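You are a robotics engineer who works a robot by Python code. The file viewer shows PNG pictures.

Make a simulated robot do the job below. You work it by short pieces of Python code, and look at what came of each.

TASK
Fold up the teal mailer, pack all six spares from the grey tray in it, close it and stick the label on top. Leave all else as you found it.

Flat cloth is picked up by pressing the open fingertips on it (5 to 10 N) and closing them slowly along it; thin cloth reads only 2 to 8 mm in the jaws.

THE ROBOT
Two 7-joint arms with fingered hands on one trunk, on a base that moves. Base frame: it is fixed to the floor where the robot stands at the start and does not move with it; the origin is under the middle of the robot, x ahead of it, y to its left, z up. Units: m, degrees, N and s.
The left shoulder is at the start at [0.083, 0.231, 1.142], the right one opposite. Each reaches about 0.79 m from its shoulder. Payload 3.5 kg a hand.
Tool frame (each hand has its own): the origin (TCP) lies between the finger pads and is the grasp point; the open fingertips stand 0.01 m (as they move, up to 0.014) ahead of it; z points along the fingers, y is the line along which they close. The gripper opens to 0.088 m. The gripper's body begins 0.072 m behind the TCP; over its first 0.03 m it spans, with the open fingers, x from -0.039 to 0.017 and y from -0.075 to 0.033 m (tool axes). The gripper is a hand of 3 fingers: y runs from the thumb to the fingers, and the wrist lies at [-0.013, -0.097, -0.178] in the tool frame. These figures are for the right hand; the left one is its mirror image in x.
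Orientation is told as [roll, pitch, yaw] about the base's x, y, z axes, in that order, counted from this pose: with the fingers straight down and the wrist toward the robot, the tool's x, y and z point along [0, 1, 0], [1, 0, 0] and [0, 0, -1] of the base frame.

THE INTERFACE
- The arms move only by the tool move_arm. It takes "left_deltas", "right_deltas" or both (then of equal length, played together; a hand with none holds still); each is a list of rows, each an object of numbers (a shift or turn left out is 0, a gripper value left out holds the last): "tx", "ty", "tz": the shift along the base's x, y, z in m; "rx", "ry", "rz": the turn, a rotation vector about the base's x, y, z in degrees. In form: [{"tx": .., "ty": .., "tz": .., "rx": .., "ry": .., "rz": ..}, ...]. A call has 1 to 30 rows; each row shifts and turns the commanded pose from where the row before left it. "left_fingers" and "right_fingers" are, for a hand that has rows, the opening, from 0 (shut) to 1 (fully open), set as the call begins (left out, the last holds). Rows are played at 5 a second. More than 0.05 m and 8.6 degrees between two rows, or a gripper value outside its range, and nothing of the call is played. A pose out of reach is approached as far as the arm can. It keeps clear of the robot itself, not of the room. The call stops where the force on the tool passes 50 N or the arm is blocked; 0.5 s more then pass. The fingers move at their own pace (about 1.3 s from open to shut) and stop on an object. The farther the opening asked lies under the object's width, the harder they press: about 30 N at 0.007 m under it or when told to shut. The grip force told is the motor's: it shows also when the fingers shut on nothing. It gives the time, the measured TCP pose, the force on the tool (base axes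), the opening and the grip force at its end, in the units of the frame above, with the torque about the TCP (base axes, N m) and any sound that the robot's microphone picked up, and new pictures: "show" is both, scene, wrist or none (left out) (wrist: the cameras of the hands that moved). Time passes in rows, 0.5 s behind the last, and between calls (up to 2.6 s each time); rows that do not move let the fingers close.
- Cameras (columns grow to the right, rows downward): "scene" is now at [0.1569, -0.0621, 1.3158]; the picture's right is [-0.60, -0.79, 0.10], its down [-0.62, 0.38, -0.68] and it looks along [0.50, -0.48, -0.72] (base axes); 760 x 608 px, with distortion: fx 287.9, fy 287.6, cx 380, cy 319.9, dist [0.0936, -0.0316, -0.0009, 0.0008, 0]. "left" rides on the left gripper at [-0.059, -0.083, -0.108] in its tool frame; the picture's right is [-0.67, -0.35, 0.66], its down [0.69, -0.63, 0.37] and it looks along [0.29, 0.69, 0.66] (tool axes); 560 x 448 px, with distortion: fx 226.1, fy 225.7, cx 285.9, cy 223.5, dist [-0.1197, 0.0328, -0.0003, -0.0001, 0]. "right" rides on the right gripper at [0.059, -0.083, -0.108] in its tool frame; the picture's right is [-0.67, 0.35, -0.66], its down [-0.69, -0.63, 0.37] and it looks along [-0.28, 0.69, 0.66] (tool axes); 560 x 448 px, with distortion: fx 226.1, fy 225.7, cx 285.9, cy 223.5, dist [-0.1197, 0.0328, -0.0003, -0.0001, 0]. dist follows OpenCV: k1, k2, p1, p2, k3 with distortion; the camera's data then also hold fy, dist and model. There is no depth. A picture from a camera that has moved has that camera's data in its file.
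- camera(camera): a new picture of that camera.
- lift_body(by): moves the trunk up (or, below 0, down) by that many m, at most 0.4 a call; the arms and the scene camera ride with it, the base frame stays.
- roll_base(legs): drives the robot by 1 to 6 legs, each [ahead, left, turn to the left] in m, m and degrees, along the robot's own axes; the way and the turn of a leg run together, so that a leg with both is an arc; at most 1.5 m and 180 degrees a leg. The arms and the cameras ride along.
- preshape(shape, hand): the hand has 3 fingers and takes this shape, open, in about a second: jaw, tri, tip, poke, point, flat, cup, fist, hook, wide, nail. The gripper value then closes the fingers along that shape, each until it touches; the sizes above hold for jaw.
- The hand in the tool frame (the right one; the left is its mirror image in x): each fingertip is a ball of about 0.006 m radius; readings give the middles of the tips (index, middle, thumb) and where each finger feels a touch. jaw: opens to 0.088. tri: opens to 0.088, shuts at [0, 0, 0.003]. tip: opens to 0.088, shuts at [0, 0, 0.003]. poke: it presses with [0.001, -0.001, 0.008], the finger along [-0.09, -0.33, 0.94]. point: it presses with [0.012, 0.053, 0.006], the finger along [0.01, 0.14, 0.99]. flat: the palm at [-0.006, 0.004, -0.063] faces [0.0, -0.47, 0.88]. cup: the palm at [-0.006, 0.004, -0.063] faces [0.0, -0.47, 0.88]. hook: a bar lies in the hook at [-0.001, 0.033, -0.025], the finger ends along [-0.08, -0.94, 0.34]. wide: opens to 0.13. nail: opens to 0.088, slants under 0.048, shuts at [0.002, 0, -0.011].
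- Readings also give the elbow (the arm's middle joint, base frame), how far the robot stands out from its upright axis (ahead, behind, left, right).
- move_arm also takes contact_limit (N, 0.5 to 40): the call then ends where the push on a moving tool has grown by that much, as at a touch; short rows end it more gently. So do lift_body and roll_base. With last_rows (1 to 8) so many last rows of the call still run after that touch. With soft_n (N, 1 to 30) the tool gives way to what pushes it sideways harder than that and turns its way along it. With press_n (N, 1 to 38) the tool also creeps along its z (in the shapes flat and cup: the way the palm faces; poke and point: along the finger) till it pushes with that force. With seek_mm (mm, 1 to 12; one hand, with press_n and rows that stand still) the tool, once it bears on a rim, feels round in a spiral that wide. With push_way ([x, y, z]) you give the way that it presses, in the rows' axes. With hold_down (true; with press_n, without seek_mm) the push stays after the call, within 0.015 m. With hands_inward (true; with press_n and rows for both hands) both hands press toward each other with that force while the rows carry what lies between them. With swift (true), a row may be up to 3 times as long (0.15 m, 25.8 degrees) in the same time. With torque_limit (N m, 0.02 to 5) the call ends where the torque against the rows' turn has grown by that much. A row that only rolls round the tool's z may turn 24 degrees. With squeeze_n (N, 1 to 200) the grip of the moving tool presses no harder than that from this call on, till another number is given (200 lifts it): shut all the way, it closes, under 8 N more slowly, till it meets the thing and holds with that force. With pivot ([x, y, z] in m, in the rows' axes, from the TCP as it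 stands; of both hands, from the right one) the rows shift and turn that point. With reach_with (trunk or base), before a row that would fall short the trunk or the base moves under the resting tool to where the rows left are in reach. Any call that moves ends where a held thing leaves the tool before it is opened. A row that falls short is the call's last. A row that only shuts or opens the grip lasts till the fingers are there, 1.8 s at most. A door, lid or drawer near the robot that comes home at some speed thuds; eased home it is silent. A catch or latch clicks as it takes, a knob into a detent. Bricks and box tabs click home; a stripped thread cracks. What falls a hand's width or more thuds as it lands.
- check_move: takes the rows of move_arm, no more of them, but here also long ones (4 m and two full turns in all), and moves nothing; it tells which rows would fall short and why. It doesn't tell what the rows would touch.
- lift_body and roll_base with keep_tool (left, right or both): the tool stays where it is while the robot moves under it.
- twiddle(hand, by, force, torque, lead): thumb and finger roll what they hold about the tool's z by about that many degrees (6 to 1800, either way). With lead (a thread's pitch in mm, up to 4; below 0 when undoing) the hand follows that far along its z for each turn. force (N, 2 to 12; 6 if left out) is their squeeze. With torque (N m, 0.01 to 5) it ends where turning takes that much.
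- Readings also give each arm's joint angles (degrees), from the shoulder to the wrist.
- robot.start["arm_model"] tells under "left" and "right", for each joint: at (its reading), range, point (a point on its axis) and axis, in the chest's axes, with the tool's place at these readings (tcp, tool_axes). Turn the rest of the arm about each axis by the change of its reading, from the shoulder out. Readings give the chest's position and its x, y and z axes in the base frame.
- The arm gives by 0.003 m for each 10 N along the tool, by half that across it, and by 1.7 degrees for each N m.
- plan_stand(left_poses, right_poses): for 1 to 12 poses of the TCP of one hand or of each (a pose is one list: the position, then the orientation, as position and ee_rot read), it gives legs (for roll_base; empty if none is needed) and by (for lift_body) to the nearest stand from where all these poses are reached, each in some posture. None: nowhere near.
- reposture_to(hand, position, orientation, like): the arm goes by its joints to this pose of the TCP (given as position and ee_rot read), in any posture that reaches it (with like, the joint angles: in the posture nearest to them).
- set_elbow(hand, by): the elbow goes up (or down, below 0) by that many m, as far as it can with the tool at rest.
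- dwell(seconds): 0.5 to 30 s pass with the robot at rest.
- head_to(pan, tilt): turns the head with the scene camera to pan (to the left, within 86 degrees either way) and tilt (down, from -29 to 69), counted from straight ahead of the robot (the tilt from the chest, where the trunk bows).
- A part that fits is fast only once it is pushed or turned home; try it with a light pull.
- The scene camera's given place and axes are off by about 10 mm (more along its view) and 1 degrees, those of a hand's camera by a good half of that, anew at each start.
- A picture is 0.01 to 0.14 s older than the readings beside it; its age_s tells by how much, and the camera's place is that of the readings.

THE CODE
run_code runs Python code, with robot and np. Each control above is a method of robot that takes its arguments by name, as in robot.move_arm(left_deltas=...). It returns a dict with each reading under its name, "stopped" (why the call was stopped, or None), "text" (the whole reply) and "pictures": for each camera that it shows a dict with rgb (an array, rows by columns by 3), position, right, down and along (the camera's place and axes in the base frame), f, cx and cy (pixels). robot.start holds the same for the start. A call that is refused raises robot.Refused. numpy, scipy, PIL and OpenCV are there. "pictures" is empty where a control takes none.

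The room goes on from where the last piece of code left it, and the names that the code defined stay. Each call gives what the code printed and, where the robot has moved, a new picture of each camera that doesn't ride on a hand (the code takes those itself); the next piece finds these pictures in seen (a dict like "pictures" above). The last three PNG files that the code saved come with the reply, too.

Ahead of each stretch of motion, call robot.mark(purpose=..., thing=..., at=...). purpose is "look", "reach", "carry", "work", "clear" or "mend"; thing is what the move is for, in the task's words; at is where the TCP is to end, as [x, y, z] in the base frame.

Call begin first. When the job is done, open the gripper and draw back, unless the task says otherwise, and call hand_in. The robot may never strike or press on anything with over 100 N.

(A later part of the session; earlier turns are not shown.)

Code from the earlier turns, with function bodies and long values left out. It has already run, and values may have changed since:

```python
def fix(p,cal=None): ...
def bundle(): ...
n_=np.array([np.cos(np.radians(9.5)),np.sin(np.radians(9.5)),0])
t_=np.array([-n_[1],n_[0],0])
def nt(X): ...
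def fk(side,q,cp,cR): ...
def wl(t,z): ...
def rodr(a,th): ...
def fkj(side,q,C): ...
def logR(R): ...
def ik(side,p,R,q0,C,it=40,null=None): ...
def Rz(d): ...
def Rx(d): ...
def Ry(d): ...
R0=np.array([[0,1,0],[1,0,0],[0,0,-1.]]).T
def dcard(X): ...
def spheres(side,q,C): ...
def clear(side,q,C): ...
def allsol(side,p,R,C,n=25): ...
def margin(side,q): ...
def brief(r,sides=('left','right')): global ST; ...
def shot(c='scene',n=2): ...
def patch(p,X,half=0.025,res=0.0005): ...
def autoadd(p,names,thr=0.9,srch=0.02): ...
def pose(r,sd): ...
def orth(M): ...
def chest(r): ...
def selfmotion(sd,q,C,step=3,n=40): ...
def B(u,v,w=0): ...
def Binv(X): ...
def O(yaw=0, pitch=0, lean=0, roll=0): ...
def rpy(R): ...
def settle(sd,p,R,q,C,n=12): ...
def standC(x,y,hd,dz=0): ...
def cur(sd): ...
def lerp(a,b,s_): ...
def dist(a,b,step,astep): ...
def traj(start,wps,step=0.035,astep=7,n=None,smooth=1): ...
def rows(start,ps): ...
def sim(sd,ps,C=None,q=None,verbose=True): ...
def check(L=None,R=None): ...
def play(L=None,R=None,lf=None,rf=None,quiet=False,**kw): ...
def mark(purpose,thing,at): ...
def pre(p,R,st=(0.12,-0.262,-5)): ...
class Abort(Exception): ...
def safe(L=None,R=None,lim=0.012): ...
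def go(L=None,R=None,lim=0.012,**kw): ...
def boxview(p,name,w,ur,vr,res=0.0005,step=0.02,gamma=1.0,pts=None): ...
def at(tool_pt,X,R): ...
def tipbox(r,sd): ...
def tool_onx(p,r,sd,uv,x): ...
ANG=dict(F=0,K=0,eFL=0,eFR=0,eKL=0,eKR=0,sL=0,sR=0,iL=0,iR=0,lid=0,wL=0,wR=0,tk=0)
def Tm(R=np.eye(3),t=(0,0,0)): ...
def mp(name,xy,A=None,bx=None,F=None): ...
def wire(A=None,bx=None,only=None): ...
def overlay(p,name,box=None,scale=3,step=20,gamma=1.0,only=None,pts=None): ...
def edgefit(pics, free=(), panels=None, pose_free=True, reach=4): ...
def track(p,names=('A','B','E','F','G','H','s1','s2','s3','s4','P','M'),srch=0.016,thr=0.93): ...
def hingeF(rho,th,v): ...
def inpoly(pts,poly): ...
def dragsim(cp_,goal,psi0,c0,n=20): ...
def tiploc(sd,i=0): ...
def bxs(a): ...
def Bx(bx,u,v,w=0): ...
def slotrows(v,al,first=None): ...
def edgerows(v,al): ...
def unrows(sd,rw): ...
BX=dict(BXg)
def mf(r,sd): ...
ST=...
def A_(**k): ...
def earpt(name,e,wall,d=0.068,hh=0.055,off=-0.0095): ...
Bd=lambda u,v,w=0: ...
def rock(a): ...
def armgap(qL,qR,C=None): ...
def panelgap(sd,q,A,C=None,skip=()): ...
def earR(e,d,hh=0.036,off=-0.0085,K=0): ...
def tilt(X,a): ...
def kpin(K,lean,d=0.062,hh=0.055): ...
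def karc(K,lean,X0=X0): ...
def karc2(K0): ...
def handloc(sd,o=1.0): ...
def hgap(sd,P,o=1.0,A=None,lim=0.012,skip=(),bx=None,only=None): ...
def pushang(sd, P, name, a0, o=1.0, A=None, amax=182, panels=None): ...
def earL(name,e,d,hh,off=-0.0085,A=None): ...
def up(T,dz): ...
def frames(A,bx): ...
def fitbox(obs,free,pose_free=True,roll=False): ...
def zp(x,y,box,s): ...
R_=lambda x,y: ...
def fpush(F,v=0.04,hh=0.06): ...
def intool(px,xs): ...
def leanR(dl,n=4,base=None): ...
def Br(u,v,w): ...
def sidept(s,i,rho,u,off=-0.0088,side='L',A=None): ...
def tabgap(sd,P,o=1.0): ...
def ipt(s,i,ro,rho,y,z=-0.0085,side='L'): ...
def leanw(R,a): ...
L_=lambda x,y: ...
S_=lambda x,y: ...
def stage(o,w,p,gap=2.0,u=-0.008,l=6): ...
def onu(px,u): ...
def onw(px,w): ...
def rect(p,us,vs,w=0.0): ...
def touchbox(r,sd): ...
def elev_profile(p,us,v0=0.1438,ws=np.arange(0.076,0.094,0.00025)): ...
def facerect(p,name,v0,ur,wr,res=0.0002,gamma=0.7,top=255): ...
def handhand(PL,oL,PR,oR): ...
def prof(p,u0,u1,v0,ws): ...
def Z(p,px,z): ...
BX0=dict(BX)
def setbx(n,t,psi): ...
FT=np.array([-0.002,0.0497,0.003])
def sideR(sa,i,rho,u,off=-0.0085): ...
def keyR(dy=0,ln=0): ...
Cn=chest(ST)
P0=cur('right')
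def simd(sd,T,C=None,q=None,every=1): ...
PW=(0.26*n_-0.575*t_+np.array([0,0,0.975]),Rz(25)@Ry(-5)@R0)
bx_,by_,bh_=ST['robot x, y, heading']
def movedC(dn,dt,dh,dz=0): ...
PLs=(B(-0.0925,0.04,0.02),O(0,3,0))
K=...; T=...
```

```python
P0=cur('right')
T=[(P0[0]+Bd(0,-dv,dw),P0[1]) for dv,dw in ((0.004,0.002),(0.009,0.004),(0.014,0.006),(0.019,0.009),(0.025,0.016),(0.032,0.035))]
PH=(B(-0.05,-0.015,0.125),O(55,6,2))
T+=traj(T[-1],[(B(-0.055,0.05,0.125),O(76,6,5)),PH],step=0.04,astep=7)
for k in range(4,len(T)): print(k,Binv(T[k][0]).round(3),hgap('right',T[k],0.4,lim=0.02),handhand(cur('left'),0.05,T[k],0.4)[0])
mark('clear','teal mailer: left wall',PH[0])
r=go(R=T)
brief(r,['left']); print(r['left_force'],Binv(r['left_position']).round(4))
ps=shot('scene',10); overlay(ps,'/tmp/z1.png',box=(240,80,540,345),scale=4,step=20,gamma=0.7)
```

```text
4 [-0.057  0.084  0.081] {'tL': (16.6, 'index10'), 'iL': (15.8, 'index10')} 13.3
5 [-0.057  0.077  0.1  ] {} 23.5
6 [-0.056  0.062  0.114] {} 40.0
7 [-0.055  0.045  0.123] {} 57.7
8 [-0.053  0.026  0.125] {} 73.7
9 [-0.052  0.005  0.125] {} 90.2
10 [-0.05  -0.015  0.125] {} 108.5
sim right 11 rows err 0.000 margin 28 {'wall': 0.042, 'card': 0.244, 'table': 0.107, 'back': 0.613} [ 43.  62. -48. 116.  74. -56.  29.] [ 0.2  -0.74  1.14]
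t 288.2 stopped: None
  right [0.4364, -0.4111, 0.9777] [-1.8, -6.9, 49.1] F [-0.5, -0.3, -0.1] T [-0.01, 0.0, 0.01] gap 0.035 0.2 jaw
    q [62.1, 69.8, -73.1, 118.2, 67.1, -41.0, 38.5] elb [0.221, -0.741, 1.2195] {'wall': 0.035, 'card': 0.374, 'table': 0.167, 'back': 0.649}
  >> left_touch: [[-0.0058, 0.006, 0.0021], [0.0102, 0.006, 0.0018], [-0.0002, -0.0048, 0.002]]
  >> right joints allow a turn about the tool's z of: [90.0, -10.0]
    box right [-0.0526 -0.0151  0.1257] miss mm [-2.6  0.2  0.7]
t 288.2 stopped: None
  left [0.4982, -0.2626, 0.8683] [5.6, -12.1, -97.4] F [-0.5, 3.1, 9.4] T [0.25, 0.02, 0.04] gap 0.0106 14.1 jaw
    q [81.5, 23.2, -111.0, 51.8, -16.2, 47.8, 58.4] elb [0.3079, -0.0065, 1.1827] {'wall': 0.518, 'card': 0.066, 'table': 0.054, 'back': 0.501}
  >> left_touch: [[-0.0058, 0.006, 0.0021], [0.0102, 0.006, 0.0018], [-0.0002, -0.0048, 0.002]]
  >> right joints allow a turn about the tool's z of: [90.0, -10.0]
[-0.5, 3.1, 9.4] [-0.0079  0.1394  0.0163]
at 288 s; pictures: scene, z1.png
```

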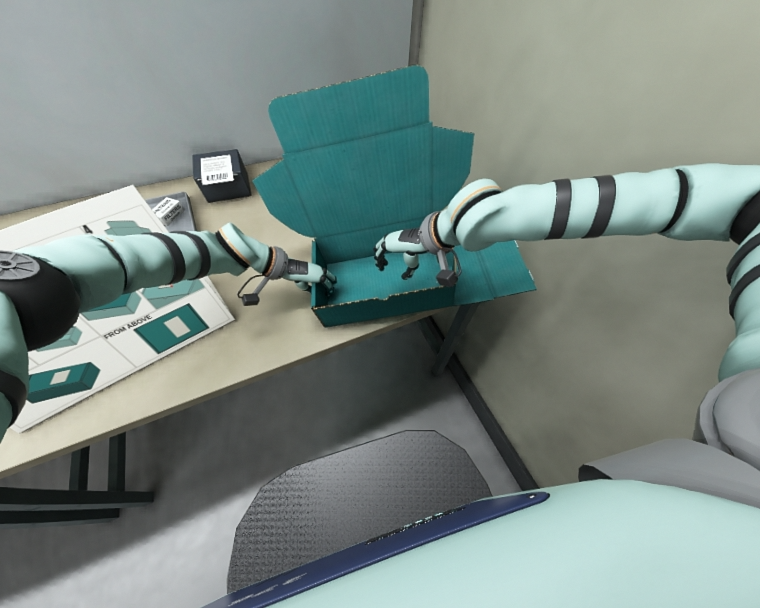

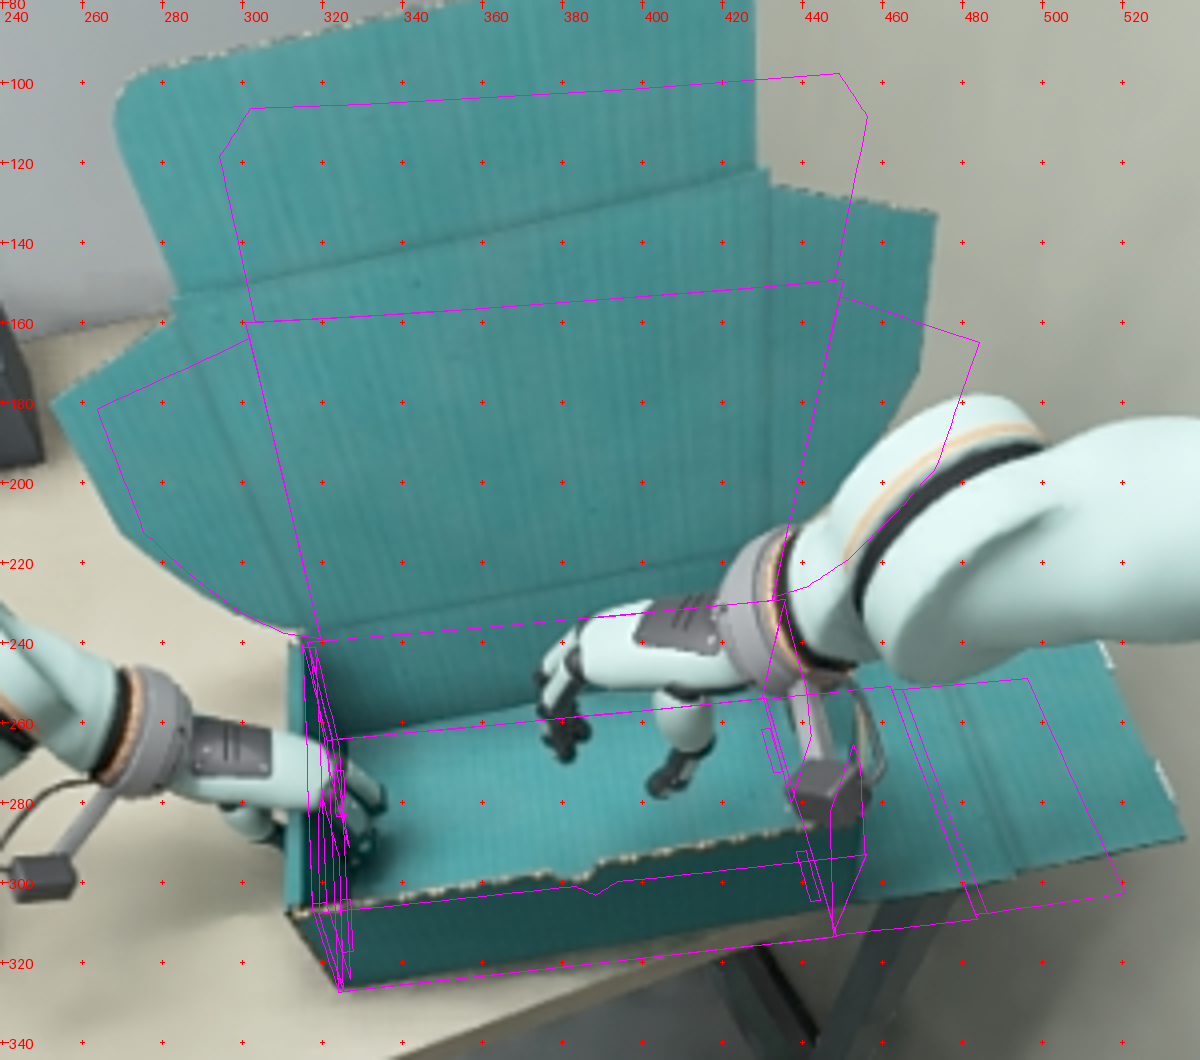

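```python
P0=cur('left'); pv=B(0,0.1438,-0.0026); ax=Bd(1,0,0)
T=[]
for a in (2.5,5,7.5,9.5):
    Q=rodr(ax,np.radians(a)); T.append((pv+Q@(P0[0]-pv)+[0,0,0.0002*a],Q@P0[1]))
print(Binv(T[-1][0]),(T[-1][1][:,2]@Rz(BX['psi'])))
mark('mend','teal mailer: lay it flat again',T[-1][0])
r=go(L=T)
P0=cur('left')
Pa=(B(-0.008,0.139,0.105),O(-90,2,5)); Pb=(B(-0.03,0.125,0.125),O(-65,2,3))
T=[P0,(P0[0]+[0,0,0.003],P0[1])]+traj((P0[0]+[0,0,0.003],P0[1]),[Pa,Pb],step=0.025,astep=7)
print([hgap('left',P,0.4,lim=0.008) for P in T[2:]],handhand(Pb,0.4,cur('right'),0.4))
mark('clear','teal mailer: left wall',Pb[0])
r=go(L=T,lf=0.4)
ps=shot('scene',10); overlay(ps,'/tmp/z1.png',box=(240,80,540,345),scale=4,step=20,gamma=0.7)
pr=shot('right',10); overlay(pr,'/tmp/z2.png',scale=2,step=40,gamma=0.7,only=['base','F','K','iL'])
```

```text
[-0.0079  0.1363  0.0172] [ 0.0941 -0.0467 -0.9945]
sim left 4 rows err 0.000 margin 37 {'wall': 0.501, 'card': 0.074, 'table': 0.053, 'back': 0.502} [  83.   22. -107.   53.  -37.   45.   78.] [ 0.31 -0.02  1.19]
t 289.3 stopped: None
  left [0.4988, -0.2652, 0.8692] [5.5, -2.7, -97.5] F [-2.0, 3.5, 7.0] T [0.07, -0.03, -0.04] gap 0.0103 14.3 jaw
    q [87.9, 20.2, -118.4, 54.5, -18.3, 42.2, 69.0] elb [0.3153, -0.0276, 1.2118] {'wall': 0.502, 'card': 0.101, 'table': 0.061, 'back': 0.51}
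  >> left_touch: [[-0.0055, 0.0052, 0.0021], [0.0085, 0.0071, 0.0022], [-0.0011, -0.0038, 0.0022]]
  >> left joints allow a turn about the tool's z of: [20.0, -160.0]
    box left [-0.007   0.1369  0.0172] miss mm [ 0.9  0.4 -0. ]
[{}, {}, {}, {}, {}, {}, {}] (np.float64(63.0), 'index45', 'index40')
sim left 9 rows err 0.000 margin 26 {'wall': 0.495, 'card': 0.099, 'table': 0.058, 'back': 0.507} [ 106.   33. -121.   87.  -34.   12.  131.] [0.31 0.01 1.33]
t 293.9 stopped: None
  left [0.4738, -0.2766, 0.9734] [2.8, -3.4, -71.9] F [0.5, -0.5, -0.6] T [-0.01, -0.01, 0.01] gap 0.0353 0.1 jaw
    q [109.8, 30.3, -126.4, 88.2, -2.3, 10.1, 104.7] elb [0.3044, -0.0097, 1.3422] {'wall': 0.493, 'card': 0.185, 'table': 0.166, 'back': 0.566}
  >> left joints allow a turn about the tool's z of: [80.0, -70.0]
    box left [-0.0305  0.1227  0.1214] miss mm [-0.8 -2.2 -3.6]
at 294 s; pictures: scene, z1.png, z2.png
```

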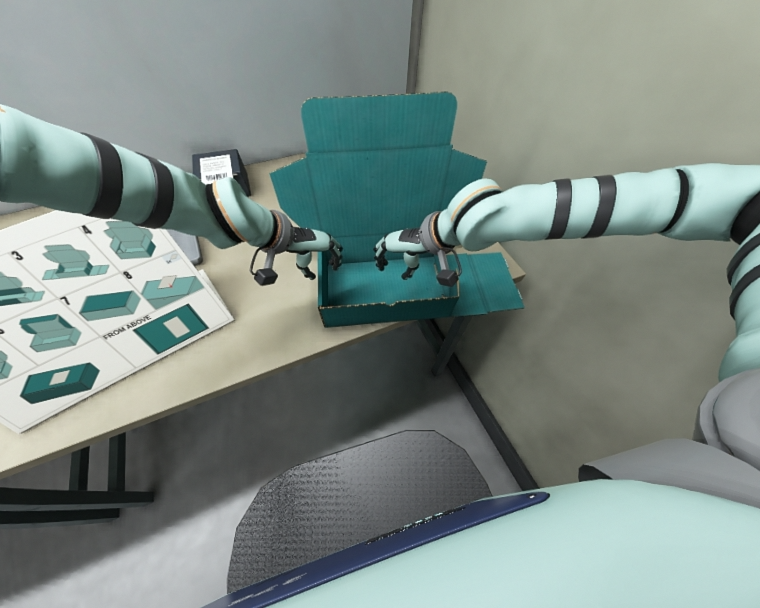

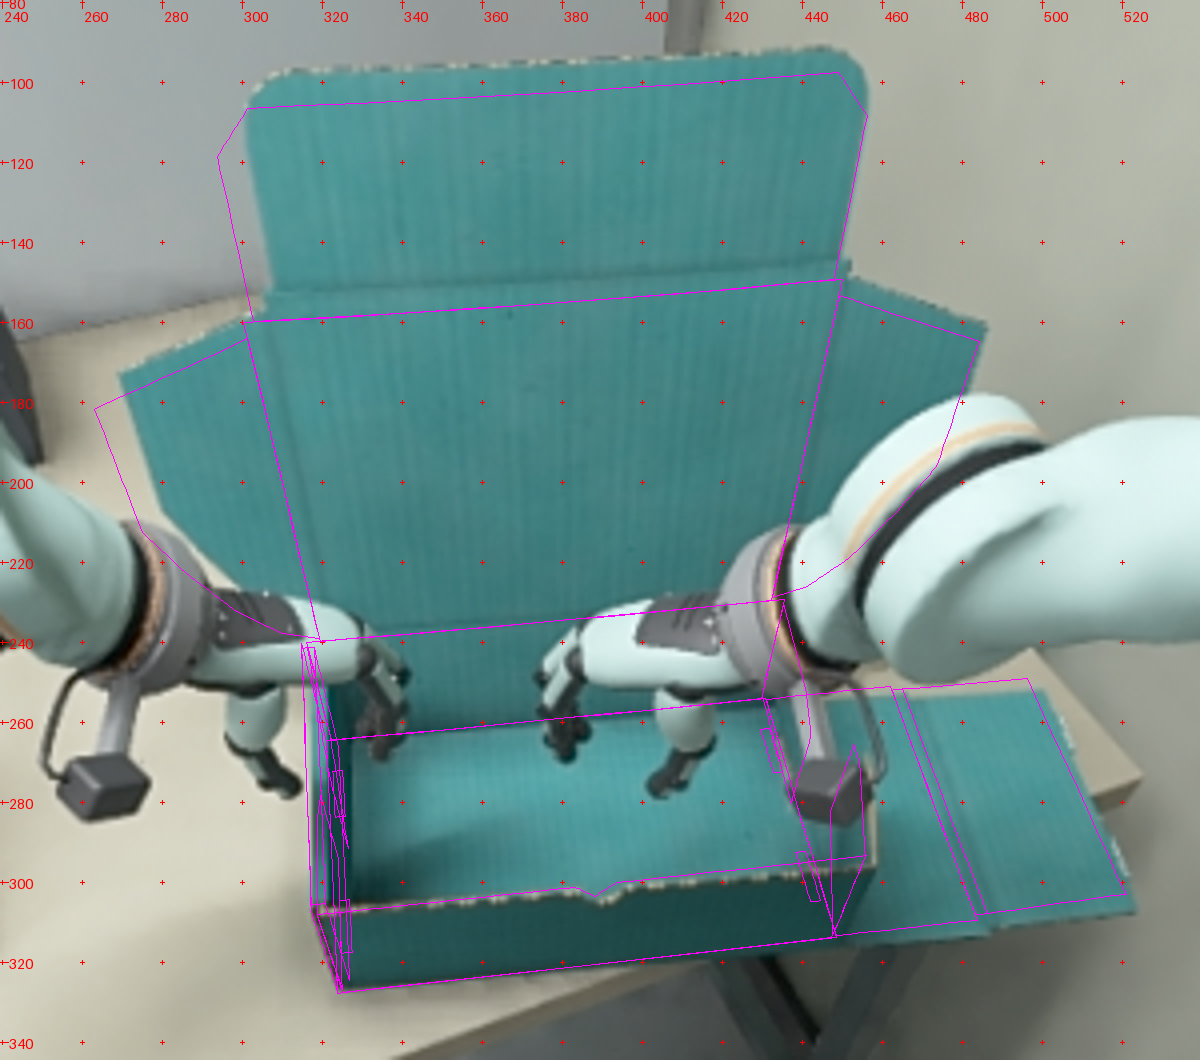

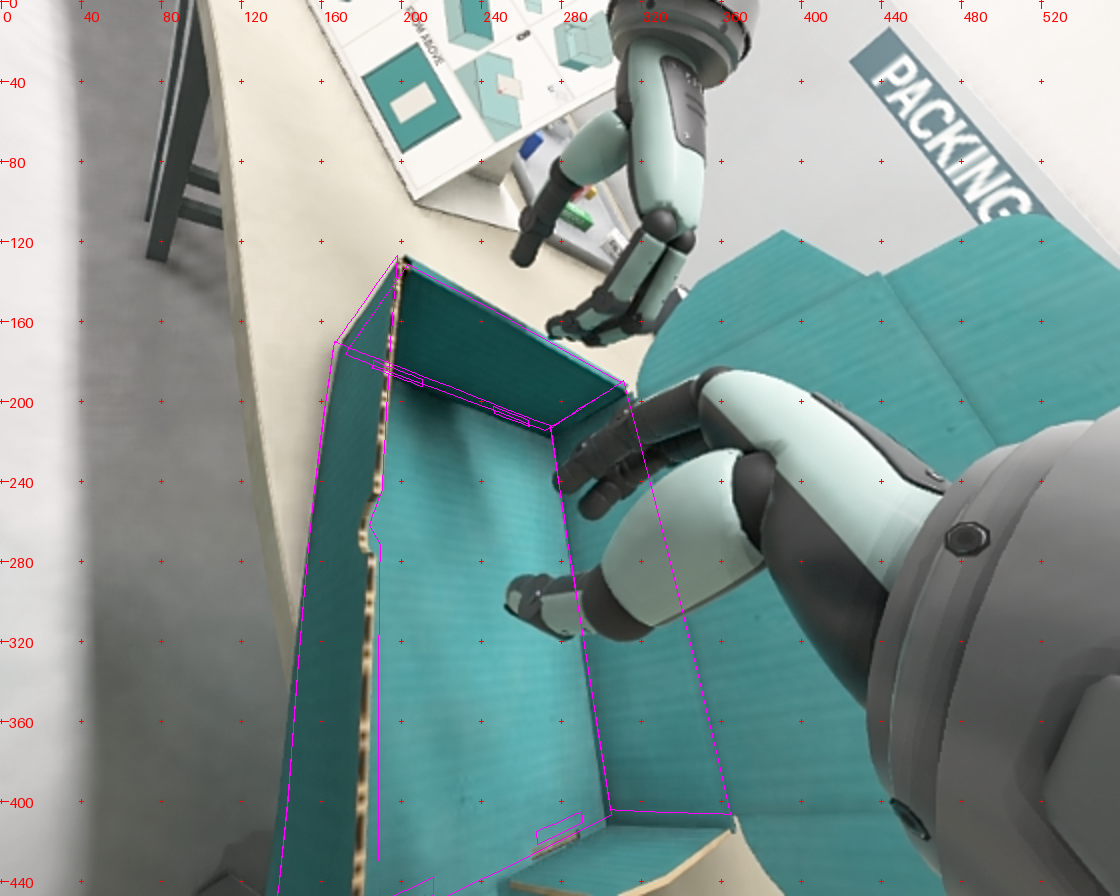

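```python
mark('reach','teal mailer: stand for the right side wall',[0.471,-0.276,0.973])
r=robot.roll_base(legs=[[0.008,0.112,-13]]); brief(r); print(r['robot x, y, heading'],r['chest position'],r['stands out'])
ps=shot('scene',10); overlay(ps,'/tmp/z1.png',box=(240,80,540,345),scale=4,step=20,gamma=0.7)
pl=shot('left',10); overlay(pl,'/tmp/z2.png',scale=2,step=40,gamma=0.7,only=['base','F','K','iL','sL'])
pr=shot('right',10); overlay(pr,'/tmp/z3.png',scale=2,step=40,gamma=0.7,only=['base','F','K','iL'])
```

```text
t 295.7 stopped: None
  left [0.4785, -0.2749, 0.974] [2.6, -3.4, -84.8] F [-0.2, 0.5, -0.4] T [0.01, 0.02, -0.02] gap 0.0353 0.1 jaw
    q [109.8, 30.2, -126.4, 87.9, -2.3, 10.4, 104.7] elb [0.3747, 0.0212, 1.3401] {'wall': 0.496, 'card': 0.165, 'table': 0.165, 'back': 0.544}
  right [0.4131, -0.3971, 0.9766] [-1.7, -6.9, 36.1] F [0.6, 0.6, 0.1] T [0.02, 0.0, -0.01] gap 0.035 0.1 jaw
    q [62.1, 69.9, -73.1, 118.2, 67.2, -40.8, 38.3] elb [0.1271, -0.6694, 1.2163] {'wall': 0.118, 'card': 0.367, 'table': 0.166, 'back': 0.671}
[-0.0081, -0.1578, -11.2] [-0.016, -0.1585, 1.2391] [0.529, 0.243, 0.319, 0.544]
at 296 s; pictures: scene, z1.png, z2.png, z3.png
```

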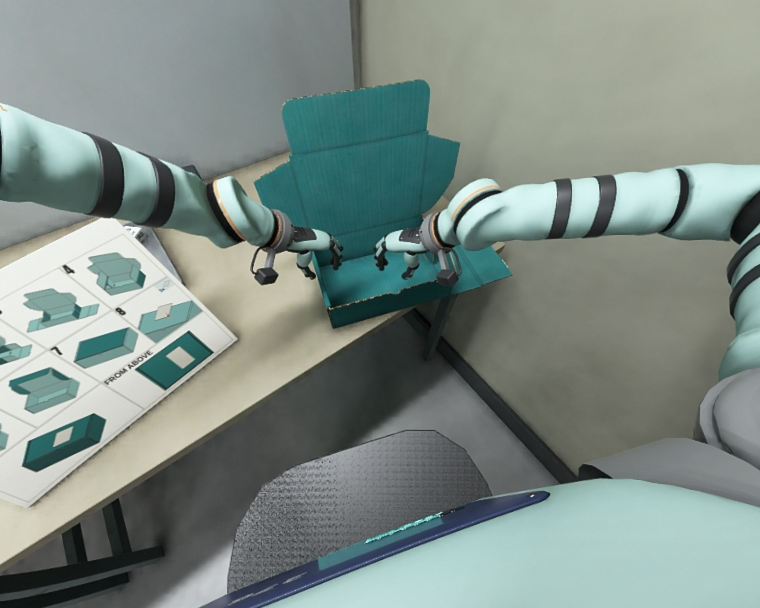

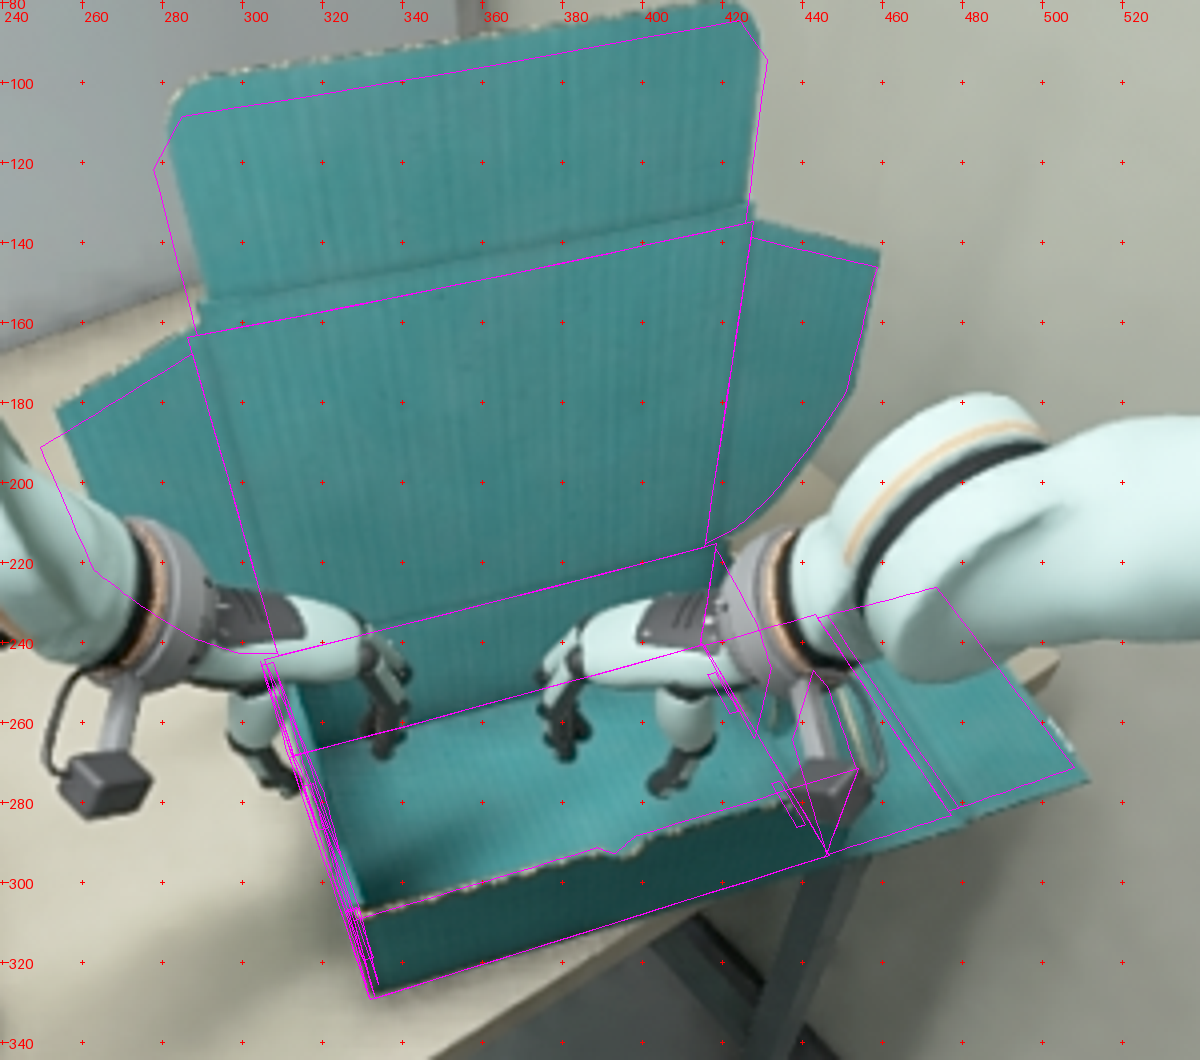

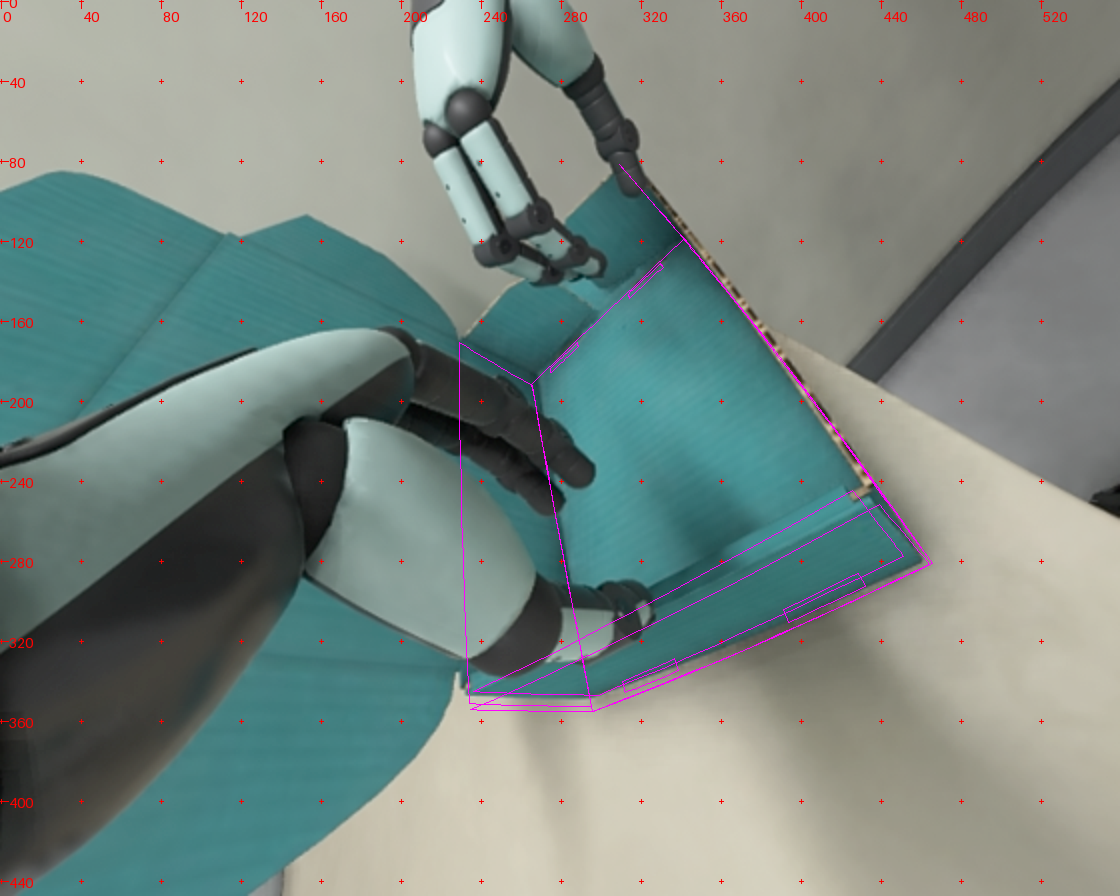

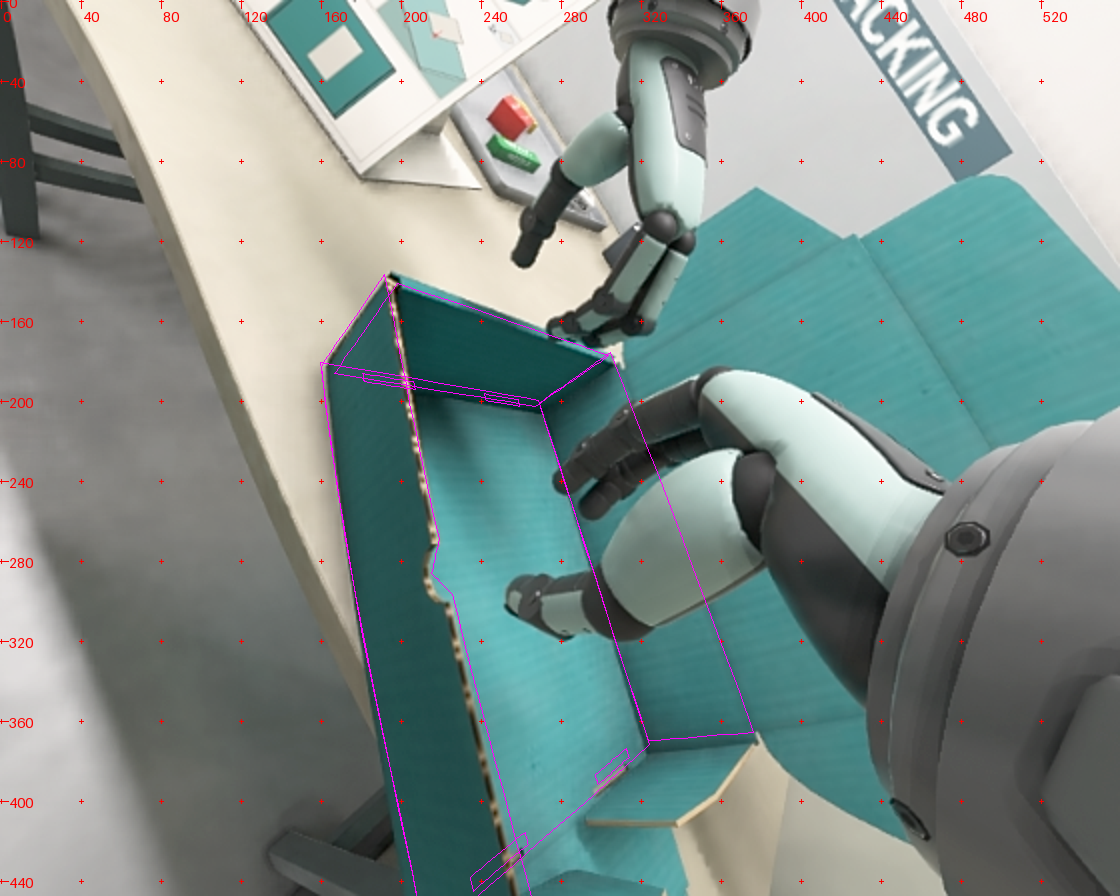

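```python
BX['roll']=0.0
obs=[(pr,'F',(0.0815,-0.1397),(195,141)),(pr,'K',(0.0825,-0.1397),(378.5,369)),(pr,'base',(0.0912,-0.1384),(324,374)),(pr,'base',(0.0912,0.135),(270.5,205.5)),(pr,'F',(0.071,0),(214.5,291)),
(pl,'F',(0.0815,-0.1397),(435,242)),(pl,'F',(0.0815,0.1397),(313,81)),
(ps,'F',(0.0815,-0.1397),(329.5,307.5)),(ps,'F',(0.071,0),(393.5,294)),(ps,'lid',(0.181,0.132),(289,155)),(ps,'lid',(0.181,-0.132),(427.5,130)),(ps,'iR',(0.082,-0.0853),(511.5,274))]
fitbox(obs,['F','K','lid'])
BXa=dict(BX); BXb=dict(c=0.50*n_-0.435*t_+np.array([0,0,0.852]),psi=-57.0,roll=0.0)
def inbx(bx,f):
    old=dict(BX); BX.update(bx)
    try: return f()
    finally: BX.update(old)
def bxl(a,b,f): return dict(c=a['c']*(1-f)+b['c']*f,psi=a['psi']*(1-f)+b['psi']*f,roll=0.0)
PWR=inbx(BXb,lambda:(B(-0.03,-0.25,0.125),O(88,10,0)))
PLh=(B(-0.0925,0.04,0.11),O(0,2,0)); PLg=(B(-0.0925,0.04,0.026),O(0,2,0))
TL=traj(cur('left'),[PLh,PLg],step=0.025,astep=7.5); TR=traj(cur('right'),[PWR],step=0.025,astep=7)
print(len(TL),len(TR),nt(PWR[0]))
for k in range(len(TL)):
    R_=TR[min(k,len(TR)-1)]; print(k,handhand(TL[k],0.4,R_,0.4),hgap('left',TL[k],0.4,lim=0.012),hgap('right',R_,0.4,lim=0.015))
qL=sim('left',TL); qR=sim('right',TR)
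for f in np.linspace(0,1,8):
    bx=bxl(BXa,BXb,f); P=inbx(bx,lambda:(B(-0.0925,0.04,0.03),O(0,2,0))); qL=sim('left',[P],q=qL,verbose=False)
    print(round(f,2),hgap('right',PWR,0.4,bx=bx,lim=0.03),handhand(P,0,PWR,0.4),armgap(qL,qR),inbx(bx,lambda:panelgap('right',qR,ANG)),qL.round(0))
```

```text
{'F': 89.5, 'K': 84.6, 'lid': 1.4} {'c': array([ 0.4883, -0.4066,  0.852 ]), 'psi': np.float64(-7.4617), 'roll': np.float64(0.0)} nt [ 0.414 -0.482  0.852] res [1.9 0.7 1.5 1.2 0.4 0.6 3.1 1.3 1.7 1.7 0.4 1.1]
13 4 [ 0.259 -0.507  0.977]
0 (np.float64(74.8), 'index45', 'index35') {} {}
1 (np.float64(91.0), 'index45', 'index35') {} {}
2 (np.float64(107.9), 'index50', 'index35') {} {}
3 (np.float64(125.3), 'index55', 'index35') {} {}
4 (np.float64(118.7), 'index55', 'index35') {} {}
5 (np.float64(107.9), 'cam', 'index60') {} {}
6 (np.float64(89.5), 'cam', 'index60') {} {}
7 (np.float64(71.7), 'cam', 'knuck') {} {}
8 (np.float64(52.5), 'cam', 'knuck') {} {}
9 (np.float64(34.0), 'cam', 'knuck') {} {}
10 (np.float64(27.5), 'cam', 'knuck') {} {}
11 (np.float64(33.1), 'cam', 'index40') {} {}
12 (np.float64(35.0), 'cam', 'index20') {'F': (5.7, 'knuck')} {}
sim left 13 rows, err 0.000 margin 17 {'wall': 0.397, 'card': 0.181, 'table': 0.069, 'back': 0.56} [  87.    3. -102.   79.   70.  -87.  141.] [ 0.34 -0.08  1.19]
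sim right 4 rows, err 0.000 margin 14 {'wall': 0.105, 'card': 0.387, 'table': 0.167, 'back': 0.691} [ 36.  85. -53. 130.  63. -33.  34.] [ 0.02 -0.7   1.22]
0.0 {} (np.float64(34.6), 'cam', 'index25') (0.038, (np.int64(12), np.int64(13))) {} [ 85.   4. -99.  79.  69. -91. 140.]
0.14 {} (np.float64(47.5), 'cam', 'index25') (0.06, (np.int64(12), np.int64(13))) {} [ 81.  11. -96.  84.  62. -86. 130.]
0.29 {} (np.float64(69.3), 'cam', 'index25') (0.086, (np.int64(12), np.int64(13))) {} [ 78.  17. -94.  87.  56. -79. 118.]
0.43 {} (np.float64(95.8), 'cam', 'index25') (0.115, (np.int64(12), np.int64(13))) {} [ 75.  22. -91.  88.  52. -71. 105.]
0.57 {} (np.float64(124.9), 'cam', 'index25') (0.146, (np.int64(12), np.int64(13))) {} [ 73.  26. -88.  87.  51. -62.  90.]
0.71 {} (np.float64(155.5), 'cam', 'index25') (0.178, (np.int64(12), np.int64(13))) {} [ 72.  29. -86.  84.  54. -52.  73.]
0.86 {} (np.float64(186.9), 'cam', 'index25') (0.21, (np.int64(12), np.int64(13))) {} [ 72.  31. -85.  79.  62. -43.  53.]
1.0 {} (np.float64(218.6), 'cam', 'index25') (0.243, (np.int64(12), np.int64(13))) {} [ 72.  32. -85.  72.  77. -36.  28.]
at 296 s; pictures: none, as the robot has not moved
```

```python
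PWR=(PWR[0]-0.02*t_-0.005*n_,PWR[1])
PLh=(B(-0.0925,0.05,0.11),O(0,2,0)); PLg=(B(-0.0925,0.05,0.027),O(0,2,0))
TL=traj(cur('left'),[PLh],step=0.025,astep=7.5); TR=traj(cur('right'),[PWR],n=7)
mark('reach','teal mailer: front wall, to turn the box',PLg[0])
r=go(L=TL,R=TR,lf=0.45)
pl=shot('left',4); overlay(pl,'/tmp/z2.png',scale=2,step=40,gamma=0.7,only=['base','F','K','iL','sL'])
print(tipbox(r,'left'))
```

```text
sim left 11 rows err 0.000 margin 17 {'wall': 0.406, 'card': 0.18, 'table': 0.152, 'back': 0.559} [ 103.    9. -103.   90.   83.  -87.  144.] [ 0.35 -0.08  1.28]
sim right 7 rows err 0.000 margin 17 {'wall': 0.106, 'card': 0.381, 'table': 0.165, 'back': 0.683} [ 29.  87. -46. 127.  71. -32.  24.] [ 0.01 -0.7   1.22]
t 298.9 stopped: None
  left [0.4029, -0.346, 0.963] [0.1, -2.0, -7.4] F [-0.2, 0.3, -0.1] T [-0.01, 0.0, -0.01] gap 0.0393 0.1 jaw
    q [120.1, 3.4, -119.1, 91.3, 88.4, -64.9, 146.0] elb [0.3126, -0.1208, 1.3448] {'wall': 0.407, 'card': 0.314, 'table': 0.155, 'back': 0.665}
  right [0.3373, -0.4797, 0.9787] [-0.2, -10.1, 31.3] F [0.6, -0.9, -0.7] T [0.01, 0.01, -0.03] gap 0.035 0.1 jaw
    q [50.0, 91.8, -70.8, 129.2, 61.1, -23.8, 34.1] elb [0.0195, -0.7041, 1.2649] {'wall': 0.103, 'card': 0.467, 'table': 0.195, 'back': 0.763}
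  >> left joints allow a turn about the tool's z of: [160.0, 0.0]
  >> right joints allow a turn about the tool's z of: [0.0, 0.0]
    box left [-0.0925  0.049   0.111 ] miss mm [-0.2 -1.   1. ]
    box right [-0.1402 -0.0921  0.1267] miss mm [-0.  -1.6  1.7]
[[-0.0681, 0.0443, 0.1083], [-0.0666, 0.0591, 0.1087], [-0.118, 0.0482, 0.1084]]
at 299 s; pictures: scene, z2.png
```

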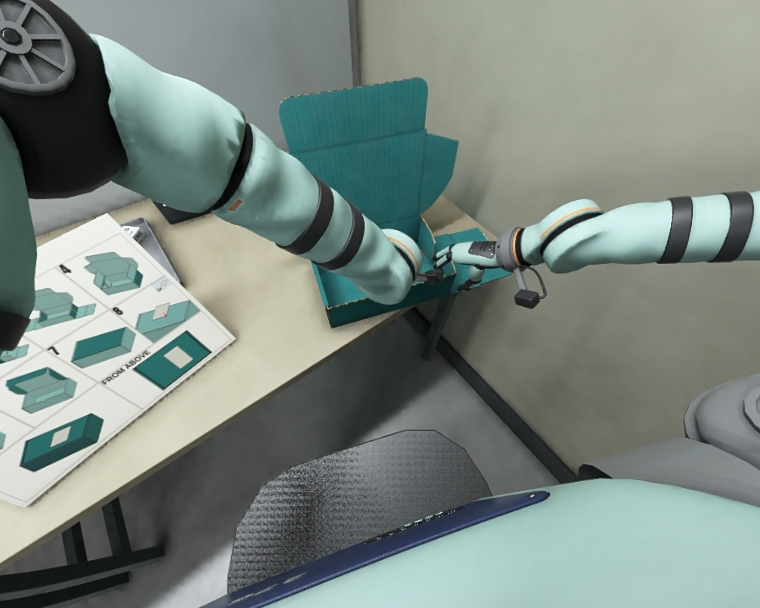

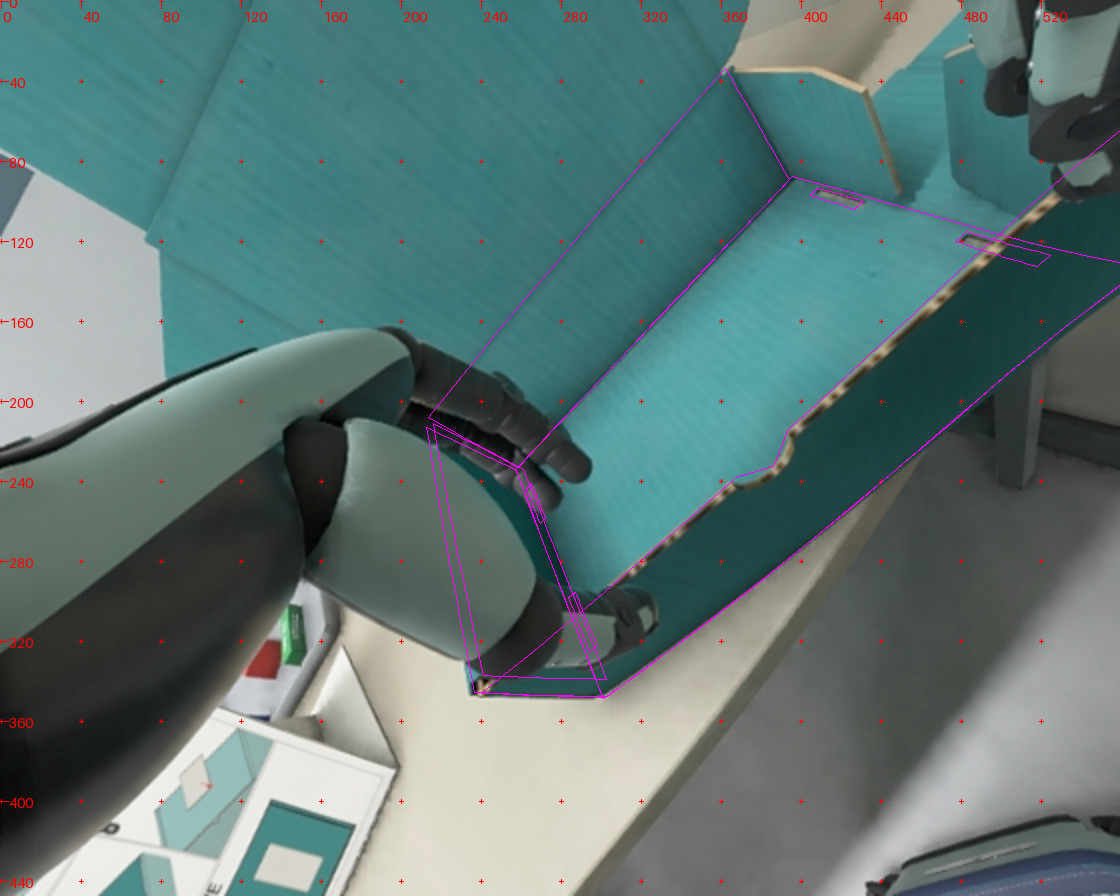

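```python
PLg=(B(-0.093,0.05,0.027),O(0,2,0))
r=go(L=traj(cur('left'),[PLg],step=0.025),quiet=True)
r=robot.move_arm(left_deltas=[{'tx':0.0}],left_fingers=0.0,squeeze_n=30); brief(r,['left']); print(touchbox(r,'left'))
P0=cur('left'); rel=(Binv(P0[0]),Rz(-BX['psi'])@P0[1])
BXa=dict(BX)
T=[]
N=13
for k in range(1,N+1):
    f=k/N; f=f*f*(3-2*f)*0.5+f*0.5
    bx=bxl(BXa,BXb,f); lift=0.004*min(1,k/1.0)*(1 if k<N else 0.5)
    T.append((bx['c']+Rz(bx['psi'])@(rel[0]+[0,0,lift]),Rz(bx['psi'])@rel[1]))
mark('carry','teal mailer: turn it so the right side faces me',T[-1][0])
r=go(L=T)
BX.update(BXb); print(touchbox(r,'left'),Binv(r['left_position']))
ps=shot('scene',6); overlay(ps,'/tmp/z1.png',box=(240,60,560,345),scale=4,step=20,gamma=0.7)
pl=shot('left',6); overlay(pl,'/tmp/z2.png',scale=2,step=40,gamma=0.7,only=['base','F','K','eFR','eKR','sR'])
pr=shot('right',6); overlay(pr,'/tmp/z3.png',scale=2,step=40,gamma=0.7,only=['base','F','K','eFR','eKR','sR','iR'])
```

```text
sim left 4 rows err 0.000 margin 25 {'wall': 0.405, 'card': 0.251, 'table': 0.07, 'back': 0.642} [  98.    2. -113.   82.   75.  -77.  146.] [ 0.34 -0.1   1.24]
t 300.1 stopped: None
  >> left joints allow a turn about the tool's z of: [150.0, -40.0]
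t 302.2 stopped: None
  left [0.4015, -0.3423, 0.8777] [0.1, -2.0, -7.4] F [-0.3, 1.2, 0.9] T [0.02, 0.0, 0.07] gap 0.0011 30.0 jaw
    q [98.5, 2.3, -113.7, 83.3, 75.1, -76.9, 147.2] elb [0.3416, -0.1012, 1.2403] {'wall': 0.41, 'card': 0.253, 'table': 0.071, 'back': 0.643}
  >> left_mean force: [0.27, -0.19, -0.02]
  >> left_touch: [[-0.0086, -0.0005, 0.0018], [0.008, -0.0015, 0.0037], [-0.0005, -0.0044, 0.002]]
  >> right_mean force: [0.05, 0.13, 0.05]
  >> left joints allow a turn about the tool's z of: [150.0, -40.0]
[[-94.8, 43.9, 23.9], [-95.8, 60.5, 22.0], [-98.7, 52.0, 23.5]]
sim left 13 rows err 0.000 margin 29 {'wall': 0.418, 'card': 0.078, 'table': 0.07, 'back': 0.486} [ 68.  32. -77.  70.  78. -40.  22.] [0.37 0.09 1.14]
t 305.8 stopped: None
  left [0.556, -0.2396, 0.8806] [-0.2, -1.7, -57.0] F [-0.6, -0.4, -0.7] T [-0.08, -0.02, 0.03] gap 0.0001 29.5 jaw
    q [98.2, 22.1, -134.3, 69.8, 41.3, 1.4, 86.5] elb [0.3812, 0.0006, 1.2686] {'wall': 0.515, 'card': 0.092, 'table': 0.073, 'back': 0.488}
  >> left_touch: [[-0.006, 0.0006, 0.0029], [0.0098, -0.0032, 0.0018], [-0.0005, -0.0039, 0.0024]]
  >> left joints allow a turn about the tool's z of: [50.0, -110.0]
    box left [0.0455 0.1744 0.0286] miss mm [-1.6 -0.9  0.9]
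[[-93.8, 44.7, 25.7], [-97.7, 60.5, 26.7], [-98.4, 50.2, 26.1]] [-0.0945  0.0507  0.0286]
at 306 s; pictures: scene, z1.png, z2.png, z3.png
```

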